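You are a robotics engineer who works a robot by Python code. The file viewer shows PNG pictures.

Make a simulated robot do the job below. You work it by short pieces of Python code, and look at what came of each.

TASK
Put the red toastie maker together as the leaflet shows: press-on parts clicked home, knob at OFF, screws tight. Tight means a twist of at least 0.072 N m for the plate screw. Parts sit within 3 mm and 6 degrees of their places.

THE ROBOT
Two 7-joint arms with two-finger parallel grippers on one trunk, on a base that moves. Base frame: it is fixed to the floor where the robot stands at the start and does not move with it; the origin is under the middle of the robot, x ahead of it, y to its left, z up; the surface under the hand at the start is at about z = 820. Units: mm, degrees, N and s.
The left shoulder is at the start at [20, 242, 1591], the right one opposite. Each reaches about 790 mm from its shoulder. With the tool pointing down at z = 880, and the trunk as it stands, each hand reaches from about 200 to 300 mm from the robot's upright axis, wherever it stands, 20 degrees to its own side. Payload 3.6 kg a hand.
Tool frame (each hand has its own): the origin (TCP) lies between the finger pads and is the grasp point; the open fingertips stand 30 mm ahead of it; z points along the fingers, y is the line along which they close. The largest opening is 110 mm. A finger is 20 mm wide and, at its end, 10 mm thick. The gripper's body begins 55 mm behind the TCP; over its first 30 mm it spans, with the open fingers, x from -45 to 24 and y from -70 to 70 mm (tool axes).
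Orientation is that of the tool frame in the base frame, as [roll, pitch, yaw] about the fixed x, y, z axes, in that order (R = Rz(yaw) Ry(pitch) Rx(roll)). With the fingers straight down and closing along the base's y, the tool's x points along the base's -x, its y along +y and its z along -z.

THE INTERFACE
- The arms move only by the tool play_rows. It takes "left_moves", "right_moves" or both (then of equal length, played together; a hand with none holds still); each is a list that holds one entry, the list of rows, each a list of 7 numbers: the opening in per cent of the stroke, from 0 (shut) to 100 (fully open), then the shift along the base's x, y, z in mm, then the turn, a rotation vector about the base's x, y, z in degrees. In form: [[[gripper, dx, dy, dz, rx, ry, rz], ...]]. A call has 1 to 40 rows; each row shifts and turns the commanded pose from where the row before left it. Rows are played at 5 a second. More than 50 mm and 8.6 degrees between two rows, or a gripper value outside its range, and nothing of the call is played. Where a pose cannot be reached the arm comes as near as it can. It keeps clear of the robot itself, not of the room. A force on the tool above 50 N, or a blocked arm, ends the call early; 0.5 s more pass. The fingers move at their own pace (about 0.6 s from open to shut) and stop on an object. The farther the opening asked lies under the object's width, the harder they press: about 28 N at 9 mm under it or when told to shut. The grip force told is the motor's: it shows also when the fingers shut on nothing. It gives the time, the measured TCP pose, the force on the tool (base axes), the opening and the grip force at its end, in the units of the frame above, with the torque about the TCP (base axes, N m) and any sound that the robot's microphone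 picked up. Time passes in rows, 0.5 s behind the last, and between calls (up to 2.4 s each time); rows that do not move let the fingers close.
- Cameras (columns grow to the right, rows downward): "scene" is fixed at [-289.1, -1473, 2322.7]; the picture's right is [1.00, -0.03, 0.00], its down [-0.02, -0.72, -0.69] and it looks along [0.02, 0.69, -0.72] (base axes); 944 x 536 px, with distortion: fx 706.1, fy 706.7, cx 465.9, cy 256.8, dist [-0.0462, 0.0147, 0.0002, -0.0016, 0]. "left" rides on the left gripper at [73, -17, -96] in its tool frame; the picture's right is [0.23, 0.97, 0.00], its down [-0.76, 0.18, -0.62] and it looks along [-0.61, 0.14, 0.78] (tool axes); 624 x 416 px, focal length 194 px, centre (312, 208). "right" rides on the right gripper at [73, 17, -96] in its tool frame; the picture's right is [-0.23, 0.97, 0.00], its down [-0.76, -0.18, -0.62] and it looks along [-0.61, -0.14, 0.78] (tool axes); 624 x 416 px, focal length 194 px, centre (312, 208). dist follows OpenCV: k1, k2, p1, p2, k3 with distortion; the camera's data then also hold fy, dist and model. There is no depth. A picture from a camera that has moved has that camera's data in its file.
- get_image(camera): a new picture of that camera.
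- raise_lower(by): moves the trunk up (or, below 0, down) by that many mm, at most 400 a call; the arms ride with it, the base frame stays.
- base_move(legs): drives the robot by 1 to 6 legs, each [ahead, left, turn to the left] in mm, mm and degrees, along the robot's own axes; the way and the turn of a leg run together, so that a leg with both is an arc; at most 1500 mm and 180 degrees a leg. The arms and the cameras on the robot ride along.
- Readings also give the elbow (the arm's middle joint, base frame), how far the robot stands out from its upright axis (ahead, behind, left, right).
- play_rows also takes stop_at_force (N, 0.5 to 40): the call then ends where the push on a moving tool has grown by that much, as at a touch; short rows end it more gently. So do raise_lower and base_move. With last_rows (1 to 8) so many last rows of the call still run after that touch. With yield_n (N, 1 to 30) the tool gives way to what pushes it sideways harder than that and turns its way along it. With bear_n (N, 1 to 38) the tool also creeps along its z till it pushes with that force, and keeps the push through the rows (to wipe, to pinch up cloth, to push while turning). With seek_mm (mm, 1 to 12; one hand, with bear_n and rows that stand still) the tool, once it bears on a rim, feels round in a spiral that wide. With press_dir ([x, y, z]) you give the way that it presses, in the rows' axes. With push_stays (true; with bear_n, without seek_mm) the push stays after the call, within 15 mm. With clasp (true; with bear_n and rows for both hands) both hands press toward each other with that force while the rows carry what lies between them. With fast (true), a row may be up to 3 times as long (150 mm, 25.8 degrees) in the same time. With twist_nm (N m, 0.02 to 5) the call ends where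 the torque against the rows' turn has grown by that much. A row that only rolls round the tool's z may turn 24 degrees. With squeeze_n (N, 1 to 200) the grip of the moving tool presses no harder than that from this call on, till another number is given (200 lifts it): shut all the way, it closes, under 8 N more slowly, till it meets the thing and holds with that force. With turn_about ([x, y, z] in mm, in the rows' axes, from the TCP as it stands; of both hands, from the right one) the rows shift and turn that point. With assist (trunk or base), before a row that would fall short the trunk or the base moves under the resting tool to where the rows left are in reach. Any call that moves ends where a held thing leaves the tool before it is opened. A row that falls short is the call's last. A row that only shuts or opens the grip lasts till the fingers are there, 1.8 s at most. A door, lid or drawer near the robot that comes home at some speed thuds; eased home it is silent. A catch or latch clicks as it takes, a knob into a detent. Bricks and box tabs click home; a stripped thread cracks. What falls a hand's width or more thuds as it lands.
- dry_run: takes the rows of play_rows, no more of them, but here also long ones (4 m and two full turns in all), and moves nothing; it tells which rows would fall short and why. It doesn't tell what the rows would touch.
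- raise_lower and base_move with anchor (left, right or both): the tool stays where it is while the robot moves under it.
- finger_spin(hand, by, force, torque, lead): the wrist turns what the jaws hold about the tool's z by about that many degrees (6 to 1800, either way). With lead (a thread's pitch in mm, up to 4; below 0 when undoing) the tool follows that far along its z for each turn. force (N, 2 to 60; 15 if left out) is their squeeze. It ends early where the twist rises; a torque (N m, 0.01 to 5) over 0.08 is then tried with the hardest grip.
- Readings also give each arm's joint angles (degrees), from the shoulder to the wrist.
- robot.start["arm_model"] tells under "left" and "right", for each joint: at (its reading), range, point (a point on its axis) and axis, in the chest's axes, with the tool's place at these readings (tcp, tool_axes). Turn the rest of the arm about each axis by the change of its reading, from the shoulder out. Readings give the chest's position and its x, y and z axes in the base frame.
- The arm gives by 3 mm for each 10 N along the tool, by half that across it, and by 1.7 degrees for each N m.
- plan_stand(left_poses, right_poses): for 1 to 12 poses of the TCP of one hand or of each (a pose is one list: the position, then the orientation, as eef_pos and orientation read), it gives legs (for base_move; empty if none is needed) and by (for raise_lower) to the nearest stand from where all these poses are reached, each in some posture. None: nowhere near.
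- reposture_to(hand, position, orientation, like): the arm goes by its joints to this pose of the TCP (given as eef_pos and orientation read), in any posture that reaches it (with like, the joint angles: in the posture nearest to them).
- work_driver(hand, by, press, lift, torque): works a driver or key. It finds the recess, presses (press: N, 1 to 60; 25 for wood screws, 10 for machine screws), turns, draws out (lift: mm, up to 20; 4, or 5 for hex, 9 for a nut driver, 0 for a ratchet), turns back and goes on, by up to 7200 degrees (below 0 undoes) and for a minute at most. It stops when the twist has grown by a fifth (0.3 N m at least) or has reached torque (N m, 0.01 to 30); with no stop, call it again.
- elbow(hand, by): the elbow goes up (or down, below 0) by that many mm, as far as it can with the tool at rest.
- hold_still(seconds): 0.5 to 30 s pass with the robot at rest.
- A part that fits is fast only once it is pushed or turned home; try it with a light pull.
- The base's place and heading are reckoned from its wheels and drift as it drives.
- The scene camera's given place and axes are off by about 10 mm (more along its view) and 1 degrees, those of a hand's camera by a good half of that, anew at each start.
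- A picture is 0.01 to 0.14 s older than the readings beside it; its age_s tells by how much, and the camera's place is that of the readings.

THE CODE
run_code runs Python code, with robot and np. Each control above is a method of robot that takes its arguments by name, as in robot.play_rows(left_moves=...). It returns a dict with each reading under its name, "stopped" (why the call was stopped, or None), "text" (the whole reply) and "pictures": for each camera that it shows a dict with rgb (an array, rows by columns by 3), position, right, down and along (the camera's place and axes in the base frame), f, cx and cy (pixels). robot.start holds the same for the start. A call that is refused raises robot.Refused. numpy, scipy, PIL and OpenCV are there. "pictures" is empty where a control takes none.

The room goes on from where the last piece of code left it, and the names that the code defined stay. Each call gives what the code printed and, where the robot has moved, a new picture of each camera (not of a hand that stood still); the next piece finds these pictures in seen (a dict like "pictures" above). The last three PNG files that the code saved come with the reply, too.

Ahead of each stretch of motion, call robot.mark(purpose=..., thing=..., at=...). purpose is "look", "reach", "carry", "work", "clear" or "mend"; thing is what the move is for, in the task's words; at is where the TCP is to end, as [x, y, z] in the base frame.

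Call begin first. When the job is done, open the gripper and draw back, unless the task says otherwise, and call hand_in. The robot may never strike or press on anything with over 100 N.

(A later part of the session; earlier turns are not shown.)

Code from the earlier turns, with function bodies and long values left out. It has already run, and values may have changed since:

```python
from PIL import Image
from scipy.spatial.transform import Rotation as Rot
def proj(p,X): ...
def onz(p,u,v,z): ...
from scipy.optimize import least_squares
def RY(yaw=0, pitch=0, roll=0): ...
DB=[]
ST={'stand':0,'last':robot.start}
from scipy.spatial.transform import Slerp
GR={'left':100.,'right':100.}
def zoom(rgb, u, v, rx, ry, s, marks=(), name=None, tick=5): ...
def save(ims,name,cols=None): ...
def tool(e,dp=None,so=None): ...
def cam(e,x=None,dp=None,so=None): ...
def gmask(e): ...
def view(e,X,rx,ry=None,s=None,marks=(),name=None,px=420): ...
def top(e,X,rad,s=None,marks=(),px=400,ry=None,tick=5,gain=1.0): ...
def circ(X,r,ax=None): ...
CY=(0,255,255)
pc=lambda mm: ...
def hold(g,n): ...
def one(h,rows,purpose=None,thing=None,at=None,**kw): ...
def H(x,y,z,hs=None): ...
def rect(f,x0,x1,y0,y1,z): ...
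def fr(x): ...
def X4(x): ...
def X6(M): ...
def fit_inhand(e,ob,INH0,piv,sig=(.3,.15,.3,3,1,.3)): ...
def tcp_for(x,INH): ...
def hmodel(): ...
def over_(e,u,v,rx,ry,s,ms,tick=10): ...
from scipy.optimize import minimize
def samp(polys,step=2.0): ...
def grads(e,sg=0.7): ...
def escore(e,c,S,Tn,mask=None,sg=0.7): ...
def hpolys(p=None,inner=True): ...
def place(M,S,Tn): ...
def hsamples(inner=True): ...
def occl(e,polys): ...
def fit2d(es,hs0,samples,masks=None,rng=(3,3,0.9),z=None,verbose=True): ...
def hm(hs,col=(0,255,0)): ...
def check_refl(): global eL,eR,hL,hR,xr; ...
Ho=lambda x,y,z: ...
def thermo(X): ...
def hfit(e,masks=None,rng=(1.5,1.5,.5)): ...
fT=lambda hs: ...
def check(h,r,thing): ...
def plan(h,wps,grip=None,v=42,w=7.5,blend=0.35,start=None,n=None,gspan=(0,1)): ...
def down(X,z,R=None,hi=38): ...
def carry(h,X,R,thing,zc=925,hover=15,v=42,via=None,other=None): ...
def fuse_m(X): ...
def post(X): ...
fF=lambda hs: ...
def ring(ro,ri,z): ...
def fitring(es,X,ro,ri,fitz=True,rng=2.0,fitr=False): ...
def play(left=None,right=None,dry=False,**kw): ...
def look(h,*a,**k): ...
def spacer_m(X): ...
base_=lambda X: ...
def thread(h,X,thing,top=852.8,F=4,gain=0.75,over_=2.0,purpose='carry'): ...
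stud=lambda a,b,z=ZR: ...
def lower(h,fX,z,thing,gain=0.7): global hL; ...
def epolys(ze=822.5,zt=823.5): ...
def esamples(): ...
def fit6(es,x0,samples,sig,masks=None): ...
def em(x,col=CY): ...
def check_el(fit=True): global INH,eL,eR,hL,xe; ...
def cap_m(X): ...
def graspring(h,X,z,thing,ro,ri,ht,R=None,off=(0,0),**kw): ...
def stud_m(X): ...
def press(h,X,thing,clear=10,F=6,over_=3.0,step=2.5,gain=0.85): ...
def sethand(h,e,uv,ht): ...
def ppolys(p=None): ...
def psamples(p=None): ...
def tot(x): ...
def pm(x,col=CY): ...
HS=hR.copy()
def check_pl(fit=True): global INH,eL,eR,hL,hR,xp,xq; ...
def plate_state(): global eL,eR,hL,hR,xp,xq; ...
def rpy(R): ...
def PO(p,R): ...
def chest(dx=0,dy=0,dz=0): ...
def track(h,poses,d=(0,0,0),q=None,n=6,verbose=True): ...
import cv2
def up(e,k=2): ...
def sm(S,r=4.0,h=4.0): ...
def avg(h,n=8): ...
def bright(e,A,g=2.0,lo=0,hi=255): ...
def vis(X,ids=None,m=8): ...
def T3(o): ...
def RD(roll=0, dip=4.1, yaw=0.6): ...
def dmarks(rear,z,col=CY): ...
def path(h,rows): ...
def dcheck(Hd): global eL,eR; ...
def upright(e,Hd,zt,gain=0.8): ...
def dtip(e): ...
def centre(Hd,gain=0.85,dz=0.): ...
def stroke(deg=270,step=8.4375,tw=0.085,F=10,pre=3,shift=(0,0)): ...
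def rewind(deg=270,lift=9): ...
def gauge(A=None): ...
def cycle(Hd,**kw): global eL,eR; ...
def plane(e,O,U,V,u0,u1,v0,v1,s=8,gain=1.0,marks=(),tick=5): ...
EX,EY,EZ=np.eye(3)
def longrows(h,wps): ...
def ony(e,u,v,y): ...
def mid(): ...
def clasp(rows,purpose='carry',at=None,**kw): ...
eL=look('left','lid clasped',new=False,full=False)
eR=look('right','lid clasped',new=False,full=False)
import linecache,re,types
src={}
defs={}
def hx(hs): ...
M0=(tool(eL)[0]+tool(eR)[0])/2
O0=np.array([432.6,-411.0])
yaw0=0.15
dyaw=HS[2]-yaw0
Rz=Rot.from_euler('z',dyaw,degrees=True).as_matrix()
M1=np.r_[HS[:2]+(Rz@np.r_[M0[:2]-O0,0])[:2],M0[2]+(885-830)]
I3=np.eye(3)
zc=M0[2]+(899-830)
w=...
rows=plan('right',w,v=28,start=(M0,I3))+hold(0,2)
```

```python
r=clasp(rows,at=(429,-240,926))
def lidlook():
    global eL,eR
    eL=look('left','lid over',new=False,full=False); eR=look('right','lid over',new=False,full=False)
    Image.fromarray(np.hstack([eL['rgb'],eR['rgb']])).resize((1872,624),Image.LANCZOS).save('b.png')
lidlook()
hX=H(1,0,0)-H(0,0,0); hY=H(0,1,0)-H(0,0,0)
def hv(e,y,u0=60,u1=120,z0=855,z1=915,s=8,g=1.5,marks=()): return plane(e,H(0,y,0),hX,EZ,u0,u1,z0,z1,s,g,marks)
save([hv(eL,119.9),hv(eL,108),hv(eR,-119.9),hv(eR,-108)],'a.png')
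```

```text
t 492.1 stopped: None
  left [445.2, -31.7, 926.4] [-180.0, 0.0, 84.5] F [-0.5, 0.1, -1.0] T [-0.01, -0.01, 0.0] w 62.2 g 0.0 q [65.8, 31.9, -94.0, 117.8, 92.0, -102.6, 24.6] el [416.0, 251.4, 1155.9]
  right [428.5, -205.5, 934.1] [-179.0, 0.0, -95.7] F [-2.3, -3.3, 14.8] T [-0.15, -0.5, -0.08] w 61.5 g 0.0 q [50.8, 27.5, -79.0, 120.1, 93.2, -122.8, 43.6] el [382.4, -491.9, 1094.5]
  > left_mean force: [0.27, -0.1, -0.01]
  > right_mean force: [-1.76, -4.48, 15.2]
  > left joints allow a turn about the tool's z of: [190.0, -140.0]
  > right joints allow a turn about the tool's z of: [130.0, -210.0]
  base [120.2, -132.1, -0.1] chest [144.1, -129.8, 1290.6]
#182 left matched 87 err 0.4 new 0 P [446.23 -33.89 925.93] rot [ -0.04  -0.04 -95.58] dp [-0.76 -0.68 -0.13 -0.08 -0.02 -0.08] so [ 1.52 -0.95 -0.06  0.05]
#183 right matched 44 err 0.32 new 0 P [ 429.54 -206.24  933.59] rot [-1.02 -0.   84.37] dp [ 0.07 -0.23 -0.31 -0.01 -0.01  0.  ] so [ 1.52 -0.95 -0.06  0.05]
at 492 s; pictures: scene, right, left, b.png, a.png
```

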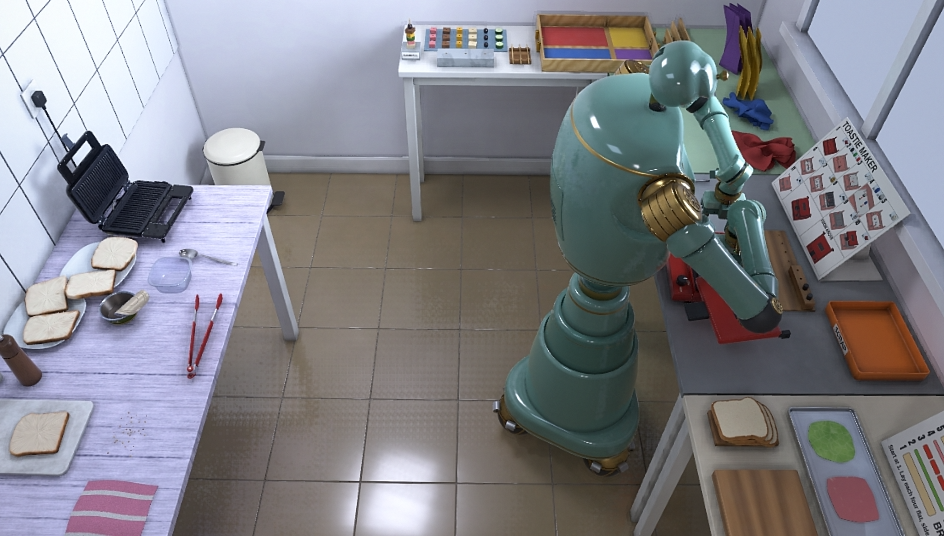

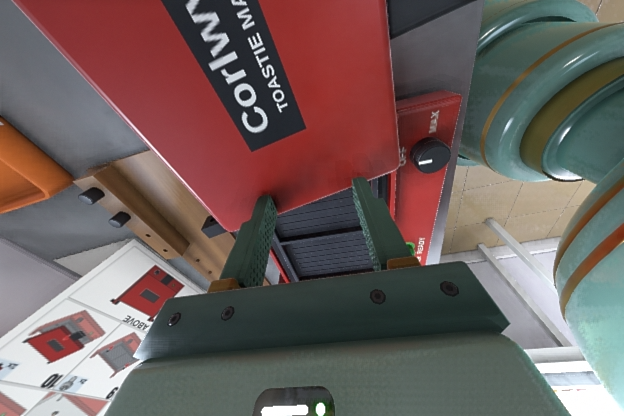

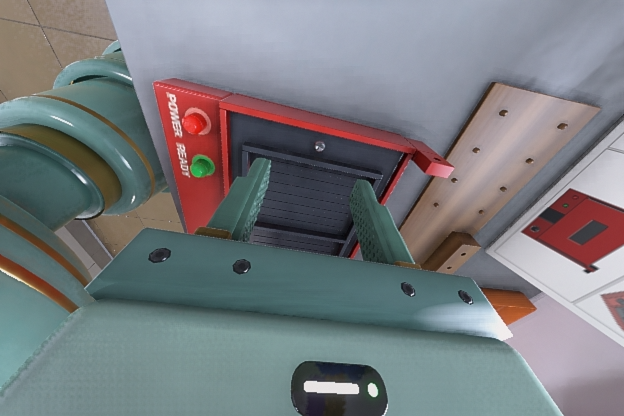

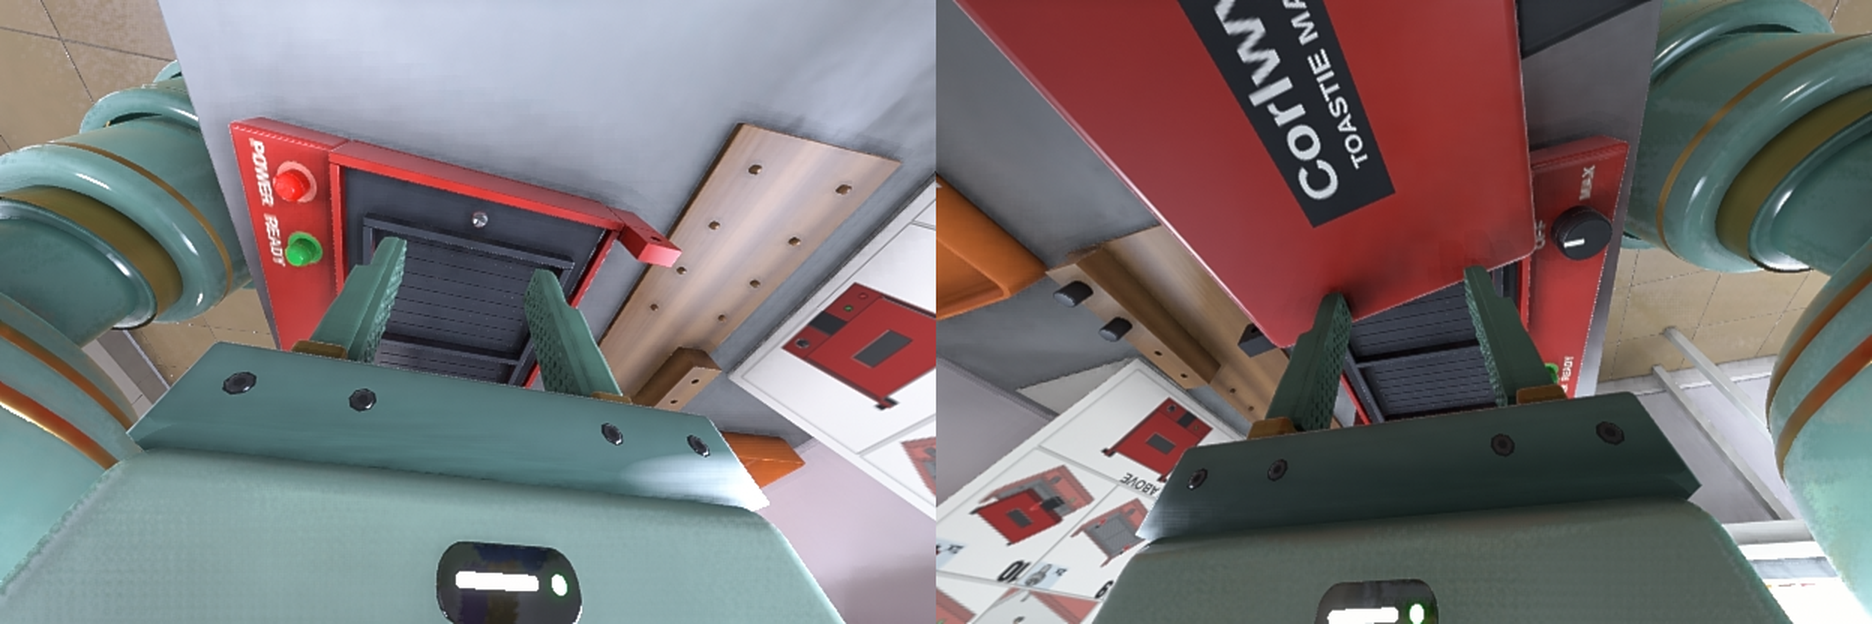

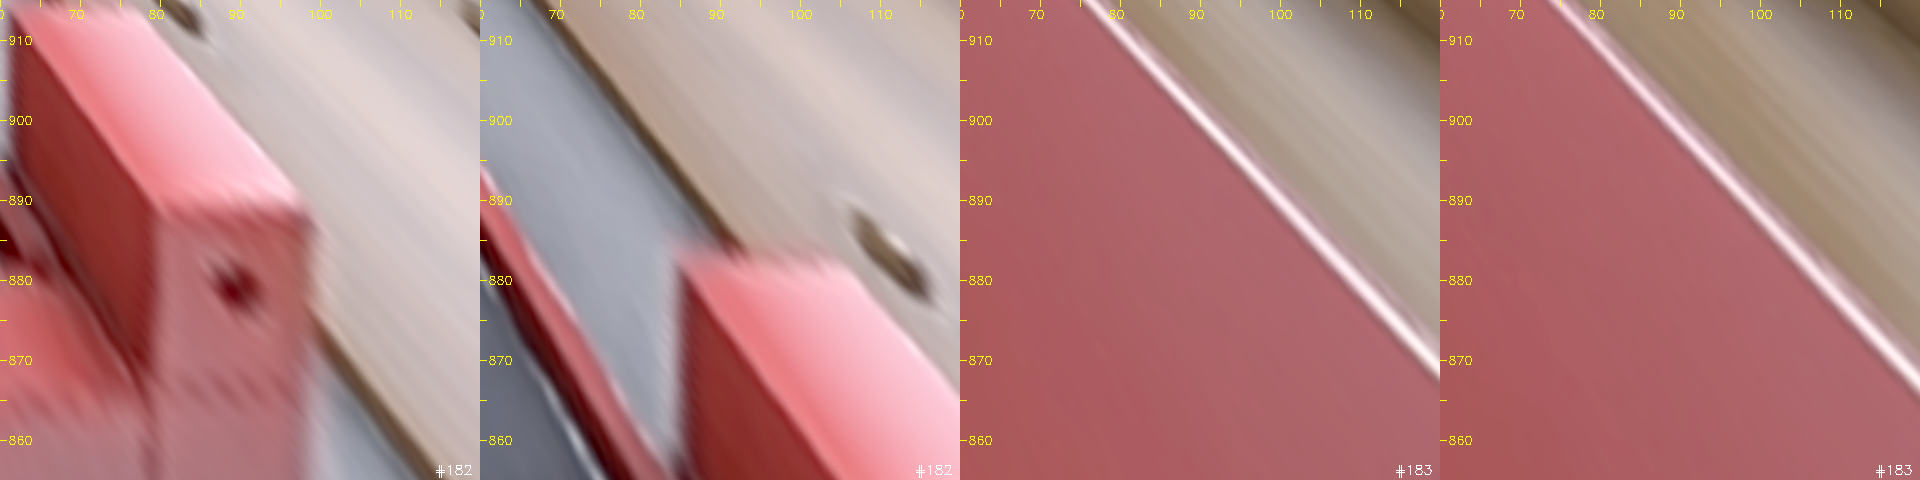

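```python
print(r['text'][-400:])
print([onz(cam(DB[173]),399,196.5,z).round(1) for z in (819.8,824,828)],[onz(cam(DB[173]),244.5,222.5,z).round(1) for z in (819.8,824,828)])
hfit(eL,rng=(3,3,1))
s=robot.get_image(camera='scene')['pictures']['scene']['rgb']; Image.fromarray(s[220:380,640:840]).resize((1200,960),Image.LANCZOS).save('c.png')
bR=bright(eR,avg('right',6),1.2)
Image.fromarray(zoom(bR['rgb'],300,125,180,125,5)).save('a.png')
save([top(DB[113],H(-105,-70,872,),30,px=480,gain=1.3),top(eR,H(-105,-70,872),30,px=480,gain=1.3)],'b.png')
```

```text
9, 1094.5]
left joints allow a turn about the tool's z of: [190.0, -140.0]
right joints allow a turn about the tool's z of: [130.0, -210.0]
trunk travel left (down, up): [-405.0, 358.0]
robot x, y, heading: [120.2, -132.1, -0.1]
stands out: [384.0, 282.0, 442.0, 423.0]
chest position: [144.1, -129.8, 1290.6]
chest axes: [[0.9976, -0.0014, -0.0694], [0.0013, 1.0, -0.0004], [0.0694, 0.0003, 0.9976]]
[array([ 364.1, -338.9,  819.8]), array([ 359.6, -340.7,  824. ]), array([ 355.4, -342.5,  828. ])] [array([ 362.3, -480.6,  819.8]), array([ 357.9, -477.5,  824. ]), array([ 353.7, -474.5,  828. ])]
Traceback (most recent call last):
  File "code57", line 9, in hfit
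    return fit2d([e],HS,hsamples(),masks,rng=rng)
                        ~~~~~~~~^^
  File "code50", line 18, in hsamples
    o=hpolys(inner=inner); a=samp(o[:2],(360,)); b=samp(o[2:],(24,)); return np.r_[a[0],b[0]],np.r_[a[1],b[1]]
  File "code49", line 29, in hpolys
    p=p or HP; o=[rect(I3,-p['xi'],p['xi'],-p['yi'],p['yi'],p['zt']),rect(I3,-p['xo'],p['xo'],-p['yo'],p['yo'],p['zt'])]
                  ~~~~^^^^^^^^^^^^^^^^^^^^^^^^^^^^^^^^^^^^^^^^^^^^^^
  File "code43", line 6, in rect
    def rect(f,x0,x1,y0,y1,z): return np.array([f(x0,y0,z),f(x1,y0,z),f(x1,y1,z),f(x0,y1,z),f(x0,y0,z)])
                                                ~^^^^^^^^^
TypeError: 'numpy.ndarray' object is not callable
at 492 s; pictures: none, as the robot has not moved
```

```python
import ast
def assigned(s):
    out=set()
    try: t=ast.parse(s)
    except: return out
    def walk(n):
        for c in ast.iter_child_nodes(n):
            if isinstance(c,(ast.FunctionDef,ast.Lambda,ast.ListComp,ast.GeneratorExp,ast.DictComp)):
                if isinstance(c,ast.FunctionDef): out.add(c.name)
                continue
            if isinstance(c,ast.Name) and isinstance(c.ctx,ast.Store): out.add(c.id)
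            walk(c)
    walk(t); return out
src={k:''.join(linecache.getlines('code%d'%k)) for k in range(1,175) if linecache.getlines('code%d'%k)}
new=set().union(*[assigned(s) for k,s in src.items() if k>=102])
import dis
def gl(co):
    o={i.argval for i in dis.get_instructions(co) if i.opname=='LOAD_GLOBAL'}
    for c in co.co_consts:
        if isinstance(c,types.CodeType): o|=gl(c)
    return o
for n,f in list(globals().items()):
    if isinstance(f,types.FunctionType) and f.__code__.co_filename.startswith('code') and int(f.__code__.co_filename[4:])<102:
        x=gl(f.__code__)&new
        if x: print(n,x)
for k,s in src.items():
    for l in s.split('\n'):
        if re.search(r'(^|; )I3=',l) and k<102: print(k,l)
```

```text
hpolys {'I3'}
fit2d {'hx'}
hm {'hx'}
check_refl {'eR', 'eL', 'hR'}
base_ {'ZB'}
em {'EY'}
esamples {'EY'}
check_el {'EY', 'eL', 'eR'}
ppolys {'PP', 'I3'}
check_pl {'eR', 'eL', 'hR'}
plate_state {'eR', 'eL', 'hR'}
fn {'eR', 'eL', 'hR'}
49 I3=lambda x,y,z:np.array([x,y,z],float)
at 492 s; pictures: none, as the robot has not moved
```

```python
I3=lambda x,y,z:np.array([x,y,z],float); ID=np.eye(3)
hfit(eL,rng=(3,3,1))
s=robot.get_image(camera='scene')['pictures']['scene']['rgb']; Image.fromarray(s[220:380,640:840]).resize((1000,800),Image.LANCZOS).save('c.png')
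bR=bright(eR,avg('right',6),1.2)
Image.fromarray(zoom(bR['rgb'],300,125,180,125,5)).save('a.png')
save([top(DB[113],H(-105,-70,872,),30,px=480,gain=1.3),top(eR,H(-105,-70,872),30,px=480,gain=1.3)],'b.png')
```

```text
fit [182] [ 440.96 -122.77   -5.26] 1238 median 650
at 492 s; pictures: c.png, a.png, b.png
```

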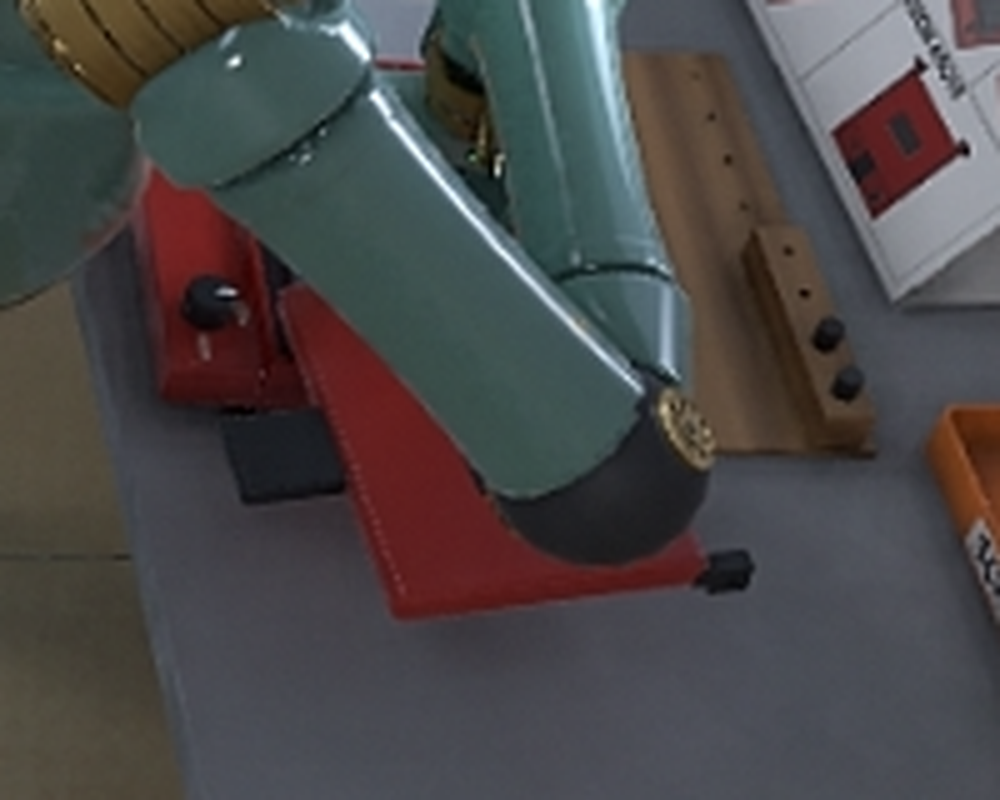

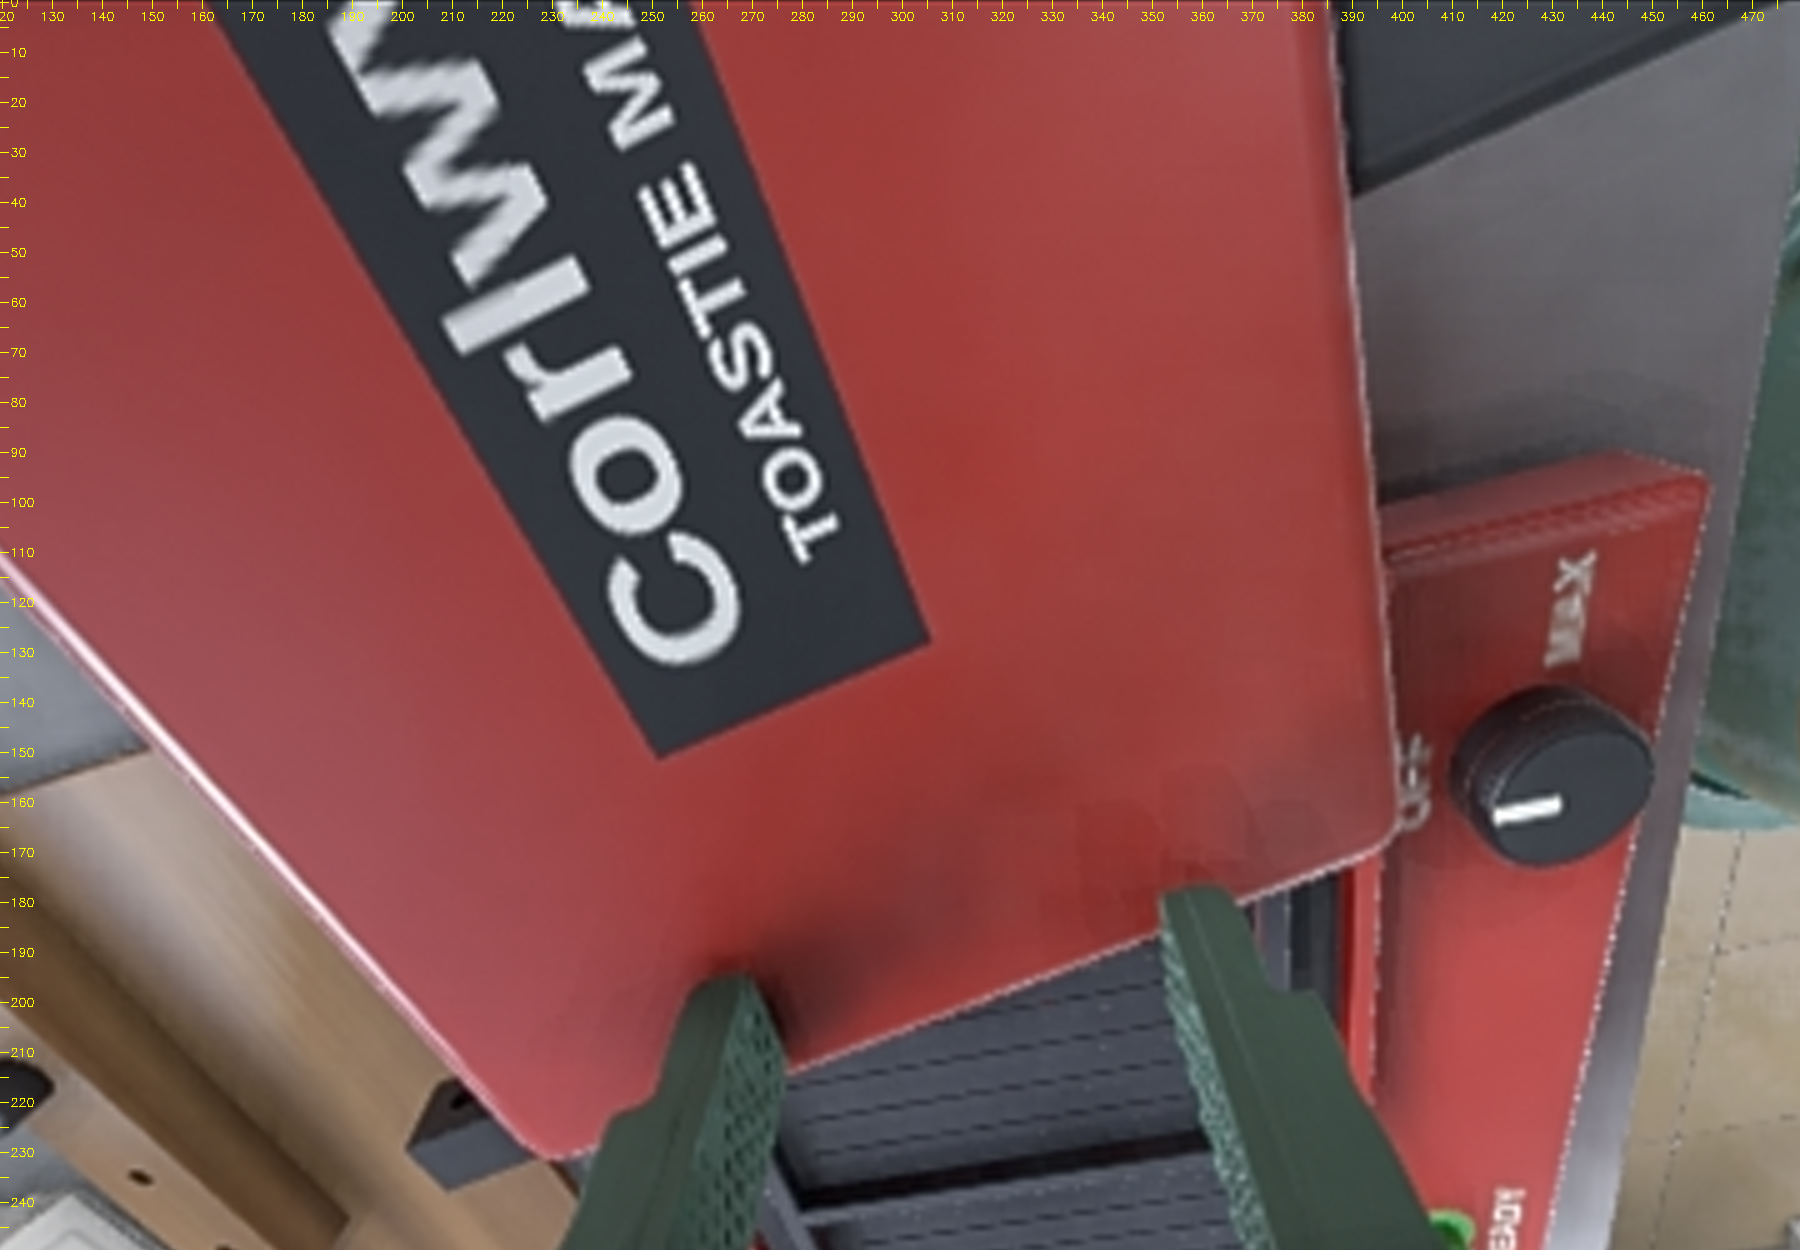

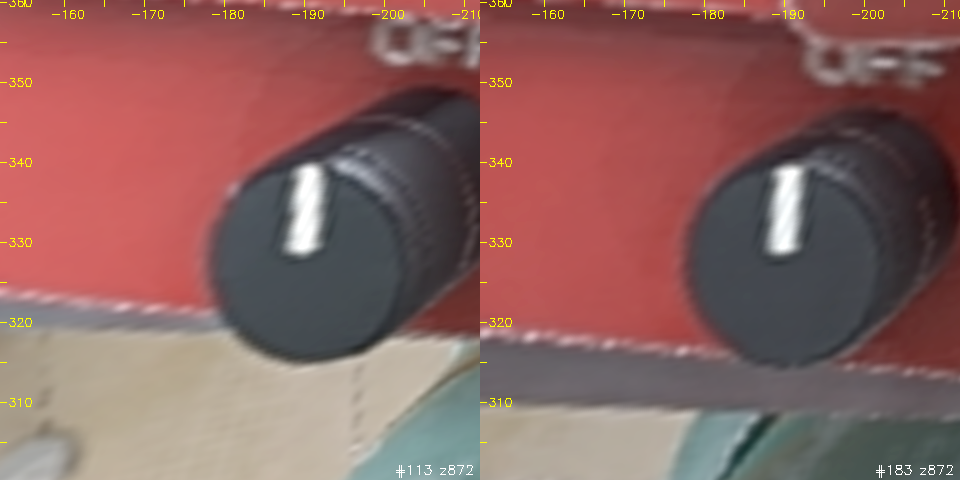

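```python
def lab(e,x6,s=4,rx=24,ry=54):
    """label picture rectified in the lid frame (origin: foot of the lid, top at 34.2)"""
    a=rx-(np.arange(2*rx*s)+.5)/s; b=ry-(np.arange(2*ry*s)+.5)/s; A_,B_=np.meshgrid(a,b,indexing='ij')
    M=X4(np.array(x6,float)); X=np.stack([A_,B_,np.full_like(A_,34.2)],-1)@M[:3,:3].T+M[:3,3]
    uv=proj(cam(e),X).astype(np.float32); g=e['rgb'][...,1].astype(np.float32)
    im=cv2.remap(g,uv[...,0],uv[...,1],cv2.INTER_LINEAR); m=cv2.remap((gmask(e)>0).astype(np.float32),uv[...,0],uv[...,1],cv2.INTER_LINEAR)>0.99
    return im,m
LID0=np.array([430,-410,819.8,0,0,0.]); TPL,TM=lab(DB[117],LID0)
def labfit(es,x0,sig=(3,3,3,3,3,2),blurs=(6,3,1.5)):
    x=np.array(x0,float); sig=np.array(sig,float)
    for bl in blurs:
        Tb=cv2.GaussianBlur(TPL,(0,0),bl)
        def f(y):
            tot=0
            for e in es:
                im,m=lab(e,x+y*sig); m=cv2.erode(m.astype(np.uint8),np.ones((9,9),np.uint8))>0
                if m.sum()<500: continue
                im=cv2.GaussianBlur(im,(0,0),bl); tot+=np.corrcoef(im[m],Tb[m])[0,1]
            return -tot
        s=minimize(f,np.zeros(6),method='Nelder-Mead',options=dict(initial_simplex=np.r_[np.zeros((1,6)),np.eye(6)*.4],xatol=.004,fatol=1e-5,maxfev=1200))
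        x=x+s.x*sig; sig=sig*.5
    print('label',x.round(2),round(-s.fun,3)); return x
def lidpts(x):
    f=fr(np.array(x,float))
    return dict(FL=f(-78,108,15),FR=f(-78,-108,15),BL=f(78,108,15),BR=f(78,-108,15),footFR=f(-68,-72,0),footBR=f(68,-72,0),footFL=f(-68,72,0),footBL=f(68,72,0),lugL=f(91,102,5),lugR=f(91,-102,5),handle=f(-132,0,16))
c=cam(eR)
def res(x):
    f=fr(x); o=[proj(c,f(20,50,34.2))-[251.3,151.3],proj(c,f(-20,50,34.2))-[305.5,128.2]]
    def dl(p,a,b):
        a=proj(c,a);b=proj(c,b);n=np.array([b[1]-a[1],a[0]-b[0]]);return [(np.array(p)-a)@n/np.linalg.norm(n)]
    o+=[dl((161,0),f(20,50,34.2),f(20,0,34.2)),dl((257.5,0),f(-20,50,34.2),f(-20,0,34.2)),dl((280,214.3),f(60,105,33),f(-60,105,33)),dl((390,171),f(60,105,33),f(-60,105,33)),dl((392,80),f(-77,60,30),f(-77,0,30)),dl((150,147),f(77,60,31),f(77,0,31))]
    return np.concatenate(o)
s=least_squares(res,[440,-300,850,10,0,5.]); print(s.x.round(1),s.fun.round(1))
xl=labfit([eR],s.x)
for k,v in lidpts(xl).items(): print(k,v.round(1))
save([np.dstack([a]*3).astype(np.uint8) for a in (TPL,lab(eR,xl)[0])],'a.png')
```

```text
[ 444.2 -303.7  867.4    0.6   -7.     2.9] [-0.3  0.4  1.2 -1.  -0.5  0.2 -0.5  0.9 -0.8  0.2]
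label [ 444.17 -303.7   867.46   -0.98   -6.94    2.33] 0.985
FL [ 360.8 -198.8  871.1]
FR [ 369.2 -414.6  874.8]
BL [ 515.5 -192.5  889.9]
BR [ 523.9 -408.3  893.6]
footFR [ 379.5 -378.4  860.5]
footBR [ 514.4 -372.9  876.9]
footFL [ 373.9 -234.5  858. ]
footBL [ 508.8 -229.   874.4]
lugL [ 529.9 -198.1  881.7]
lugR [ 537.8 -401.9  885.1]
handle [ 311.3 -308.8  867.4]
at 492 s; pictures: a.png
```

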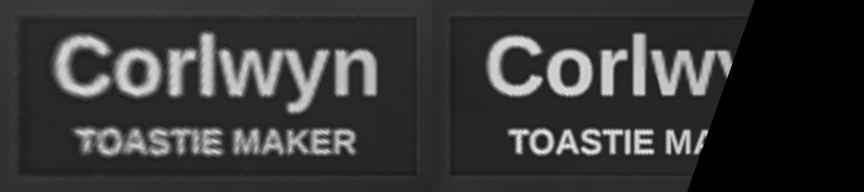

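```python
def box(f,x0,x1,y0,y1,z0,z1,col=CY):
    return [(rect(f,x0,x1,y0,y1,z0),col),(rect(f,x0,x1,y0,y1,z1),col)]+[([f(a,b,z0),f(a,b,z1)],col) for a in(x0,x1) for b in(y0,y1)]
def lidm(x,col=CY):
    f=fr(np.array(x,float)); R=X4(np.array(x,float))[:3,:3]
    o=box(f,81.5,101,96,108,5.2,24.2,col)+box(f,81.5,101,-108,-96,5.2,24.2,col)+[(rect(f,-77,77,-108,108,15),col),(rect(f,-20,20,-50,50,34.2),col)]+box(f,-132,-79,-25,25,16,30,col)
    for y in(108,96,-96,-108): o.append((circ(f(91.2,y,14.7),2.8,R.T[[0,2]]),col))
    return o
save([view(eR,fr(xl)(91,102,15),25,px=600,marks=lidm(xl)),view(DB[98],fr(LID0)(91,102,15),25,px=600,marks=lidm(LID0)),view(DB[117],fr(LID0)(91,102,15),25,px=600,marks=lidm(LID0))],'a.png')
Rl=X4(xl)[:3,:3]
for pit in (8,15,22):
    RU=Rl@RY(-180,pit+7); tipU=fr(xl)(91.2,102,24.2-9); GU=tipU-RU[:,2]*30
    w=[((520,-45,950),RY(-130,5)),((565,-130,962),RY(-172,pit)),(GU-RU[:,2]*32,RU,20),(GU,None,8)]
    L=plan('left',w,grip=pc(30)); print(pit,GU.round(1),len(L)); play(left=L,dry=True)
```

```text
8 [ 533.  -197.3  921.5] 20
dry: every row is in reach
15 [ 536.6 -197.1  920.8] 20
dry: every row is in reach
22 [ 540.1 -197.   919.6] 20
dry: every row is in reach
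at 492 s; pictures: scene, a.png
```

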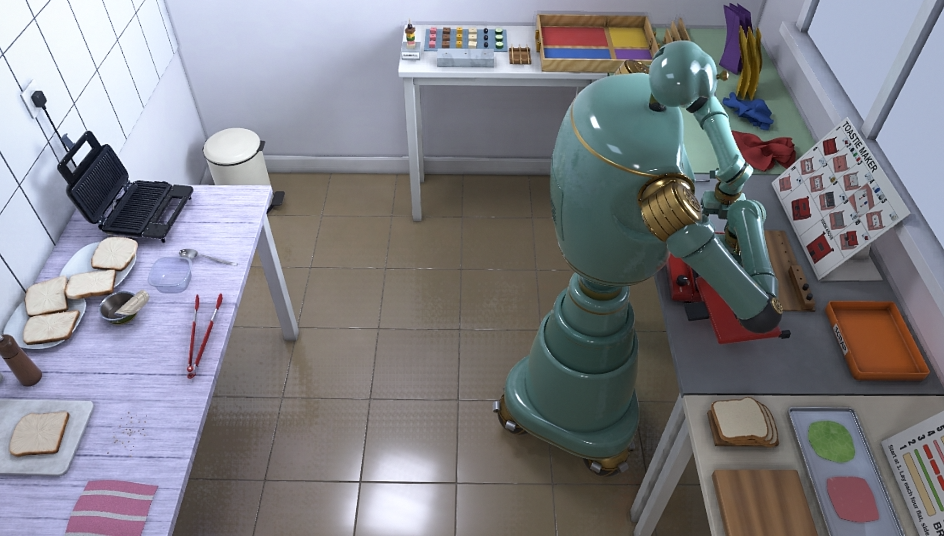

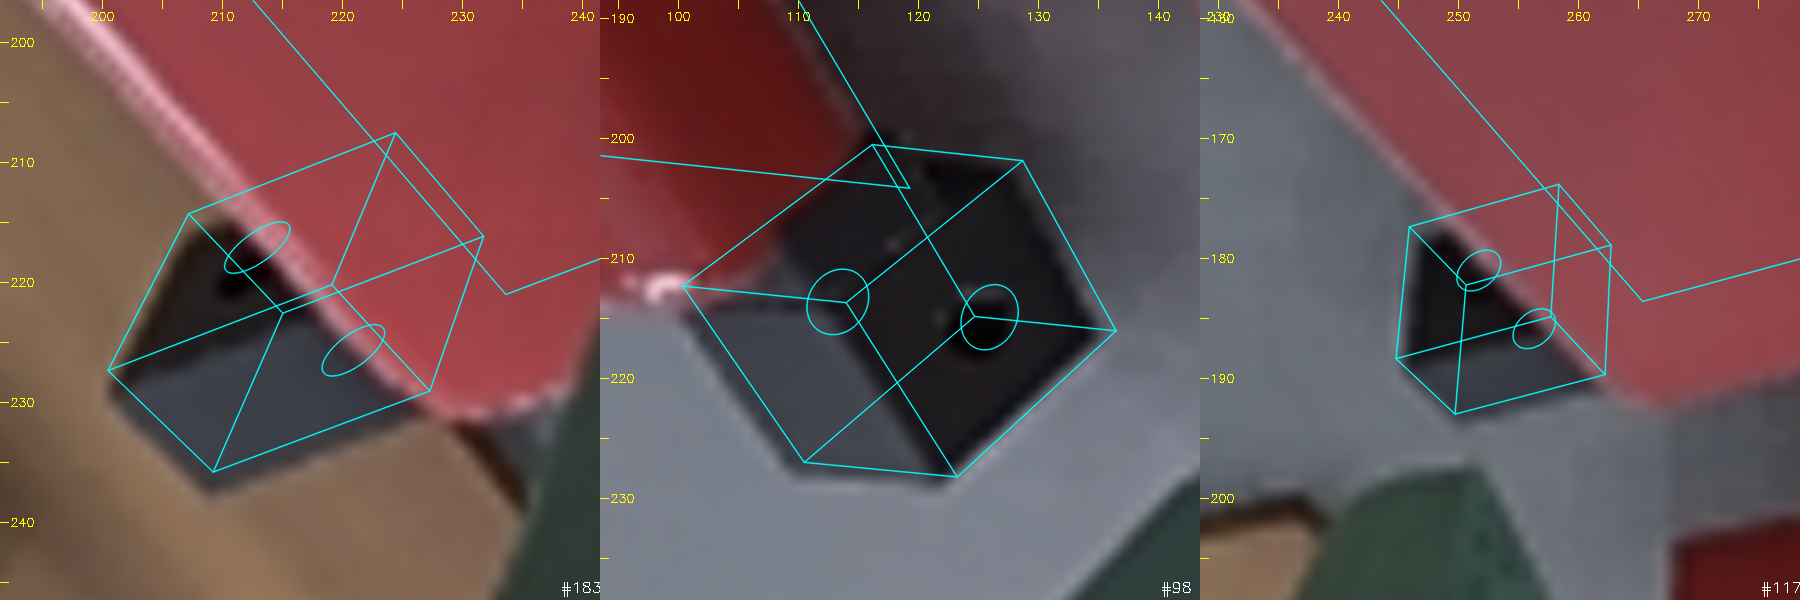

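```python
RU=Rl@RY(-180,15); tipU=fr(xl)(91.5,102,26-7.5); GU=tipU-RU[:,2]*30
w=[((520,-45,950),RY(-130,3)),((560,-130,962),RY(-172,8)),(GU-RU[:,2]*34,RU,20),(GU-RU[:,2]*18,None,9)]
L=plan('left',w,grip=pc(30))
one('left',L,'mend','lid',GU)
eL=look('left','lug',new=False,full=False); eR=look('right','lug',new=False,full=False); print(ST['last']['right_force'])
xl=labfit([eR],xl,sig=(1,1,1,1,1,1),blurs=(2,1.5))
Image.fromarray(np.hstack([eL['rgb'],eR['rgb']])).resize((1872,624),Image.LANCZOS).save('b.png')
bL=bright(eL,avg('left',6),1.5)
save([view(bL,fr(xl)(91,102,15),35,px=700,marks=lidm(xl)),view(eR,fr(xl)(91,102,15),35,px=700,marks=lidm(xl))],'a.png')
```

```text
dry: every row is in reach
t 496.1 stopped: None
  left [533.3, -196.3, 943.6] [179.0, 8.1, 2.4] F [0.3, 0.2, 0.4] T [-0.01, 0.02, -0.03] w 30.4 g 0.1 q [68.1, -1.8, -84.2, 70.9, 106.0, -107.8, -71.3] el [449.1, 73.2, 1158.4]
  > left joints allow a turn about the tool's z of: [100.0, -150.0]
  base [120.3, -132.2, -0.1] chest [145.5, -130.6, 1291.6]
#184 left matched 0 err None new 0 P [ 534.24 -197.53  943.51] rot [   0.93   -8.11 -177.57] dp [0. 0. 0. 0. 0. 0.] so [ 1.52 -0.95 -0.06  0.05]
#185 right matched 37 err 0.3 new 0 P [ 429.35 -206.3   933.33] rot [-0.97 -0.26 84.41] dp [ 0.11 -0.48 -0.19 -0.01  0.02 -0.02] so [ 1.52 -0.95 -0.06  0.05]
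[-1.9, -0.7, 14.8]
label [ 444.   -303.64  867.05   -0.96   -6.75    2.39] 0.983
at 496 s; pictures: scene, left, b.png, a.png
```

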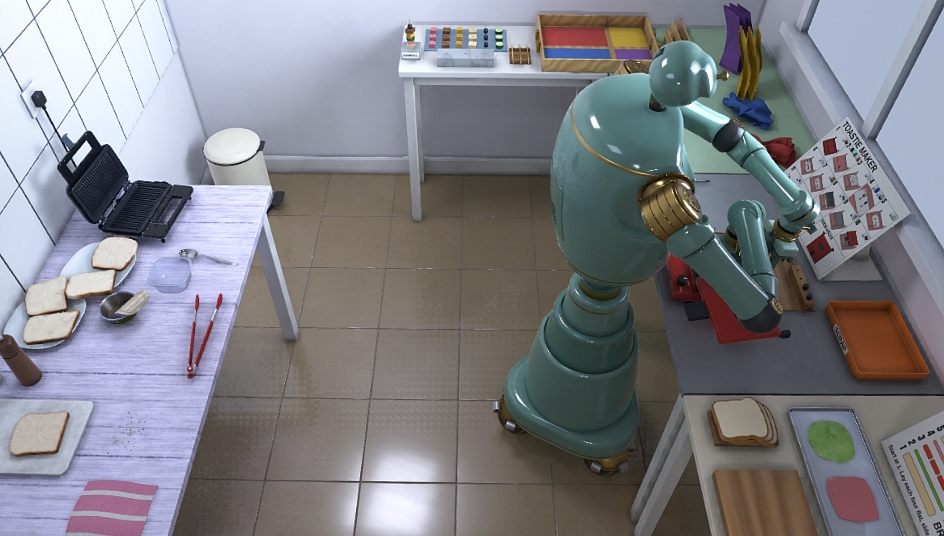

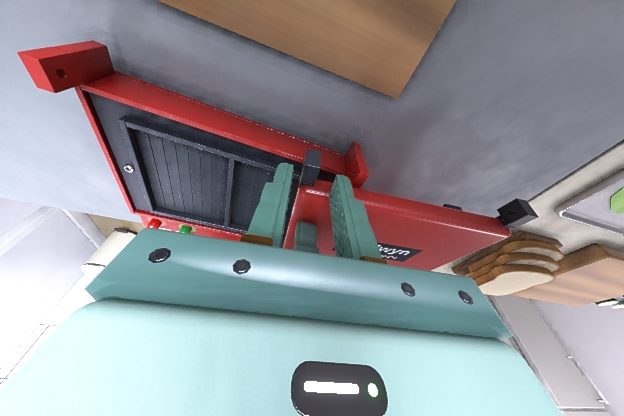

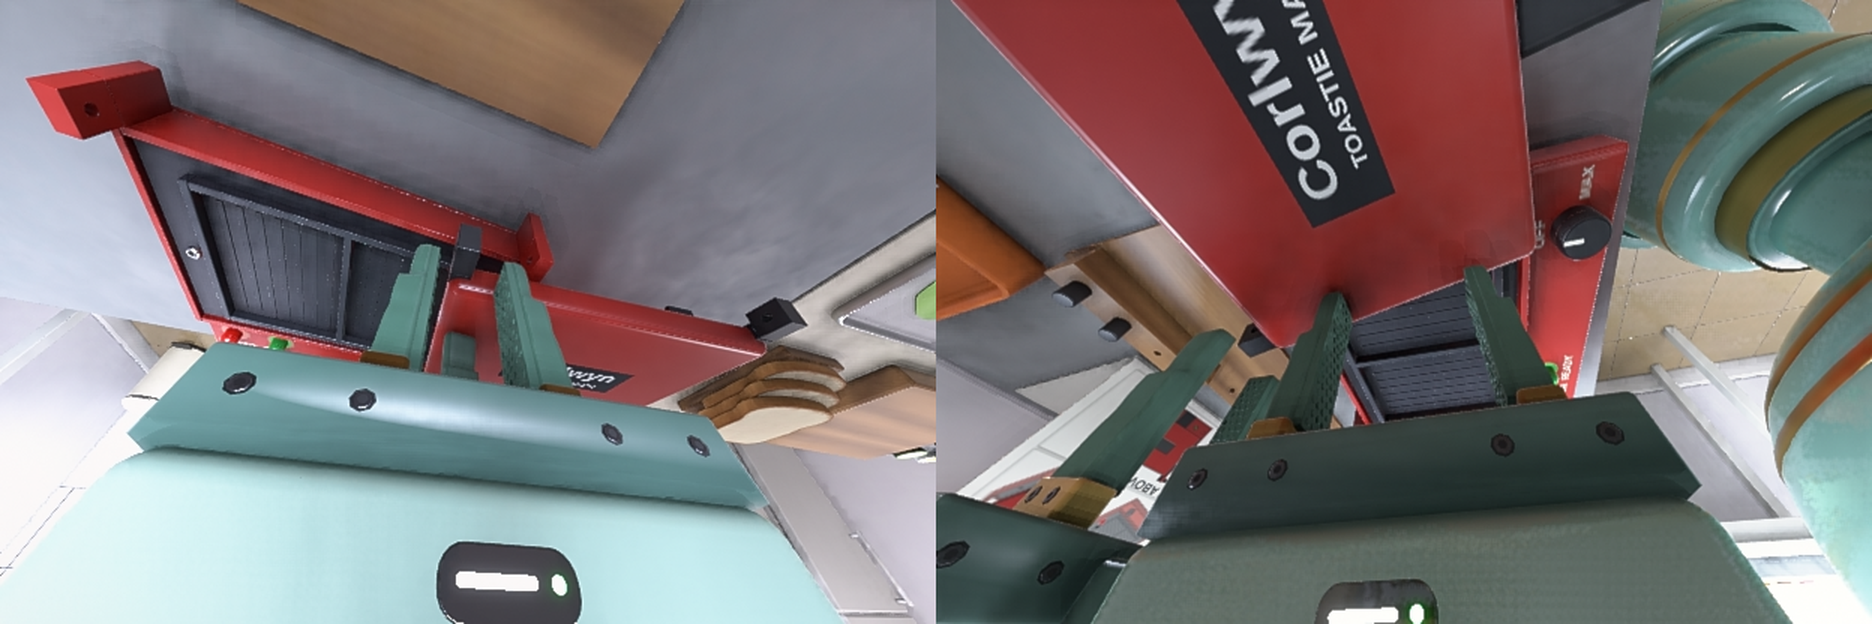

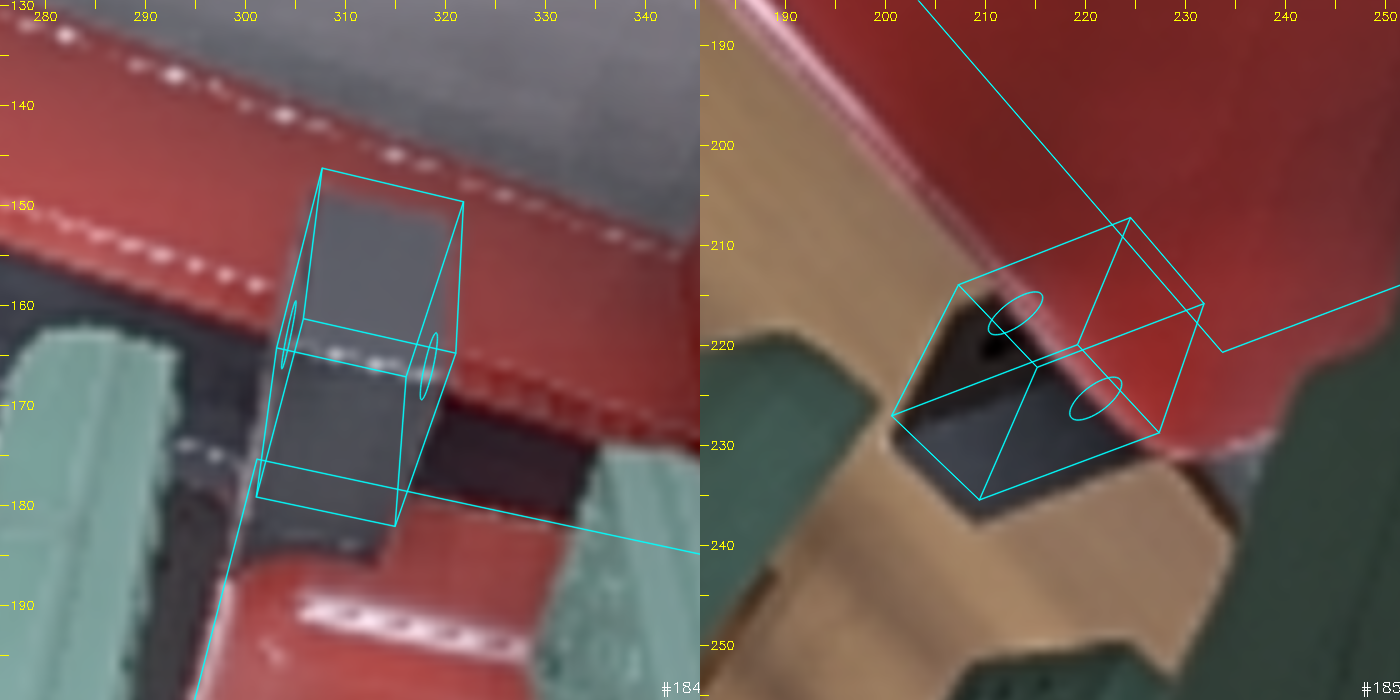

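```python
GU2=GU+[0,0.9,0.3]
one('left',plan('left',[(GU2,RU)],v=7,grip=pc(24))+hold(pc(24),1)+hold(0,1),'mend','lid',GU2)
eL=look('left','lug gripped',new=False,full=False); eR=look('right','lug',new=False,full=False); print(ST['last']['right_force'],GU2)
xl=labfit([eR],xl,sig=(1,1,1,1,1,1),blurs=(2,1.5))
bL=bright(eL,avg('left',6),1.5)
save([view(bL,fr(xl)(91,102,15),35,px=700,marks=lidm(xl)),view(eR,fr(xl)(91,102,15),35,px=700,marks=lidm(xl))],'a.png')
```

```text
dry: every row is in reach
t 497.8 stopped: None
  left [532.5, -196.0, 925.8] [179.2, 7.8, 2.1] F [0.1, 0.7, 0.4] T [0.0, -0.05, 0.03] w 12.3 g 28.3 q [66.3, -2.1, -84.5, 69.3, 103.1, -105.9, -73.7] el [443.3, 72.9, 1148.2]
  > left_mean force: [-0.19, 0.13, 0.07]
  > right_mean force: [-2.15, -1.71, 13.72]
  > left joints allow a turn about the tool's z of: [100.0, -280.0]
  base [120.3, -132.2, -0.1] chest [145.6, -130.6, 1291.6]
#186 left matched 0 err None new 0 P [ 534.11 -196.61  926.24] rot [   0.83   -7.78 -177.95] dp [0. 0. 0. 0. 0. 0.] so [ 1.52 -0.95 -0.06  0.05]
#187 right matched 36 err 0.41 new 0 P [ 429.39 -206.4   933.36] rot [-0.97 -0.26 84.41] dp [ 0.15 -0.57 -0.15 -0.01  0.02 -0.02] so [ 1.52 -0.95 -0.06  0.05]
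[-3.2, -2.3, 13.8] [ 532.92927661 -196.30392683  925.1367519 ]
label [ 443.96 -303.67  867.05   -0.86   -6.68    2.35] 0.983
at 498 s; pictures: scene, left, a.png
```

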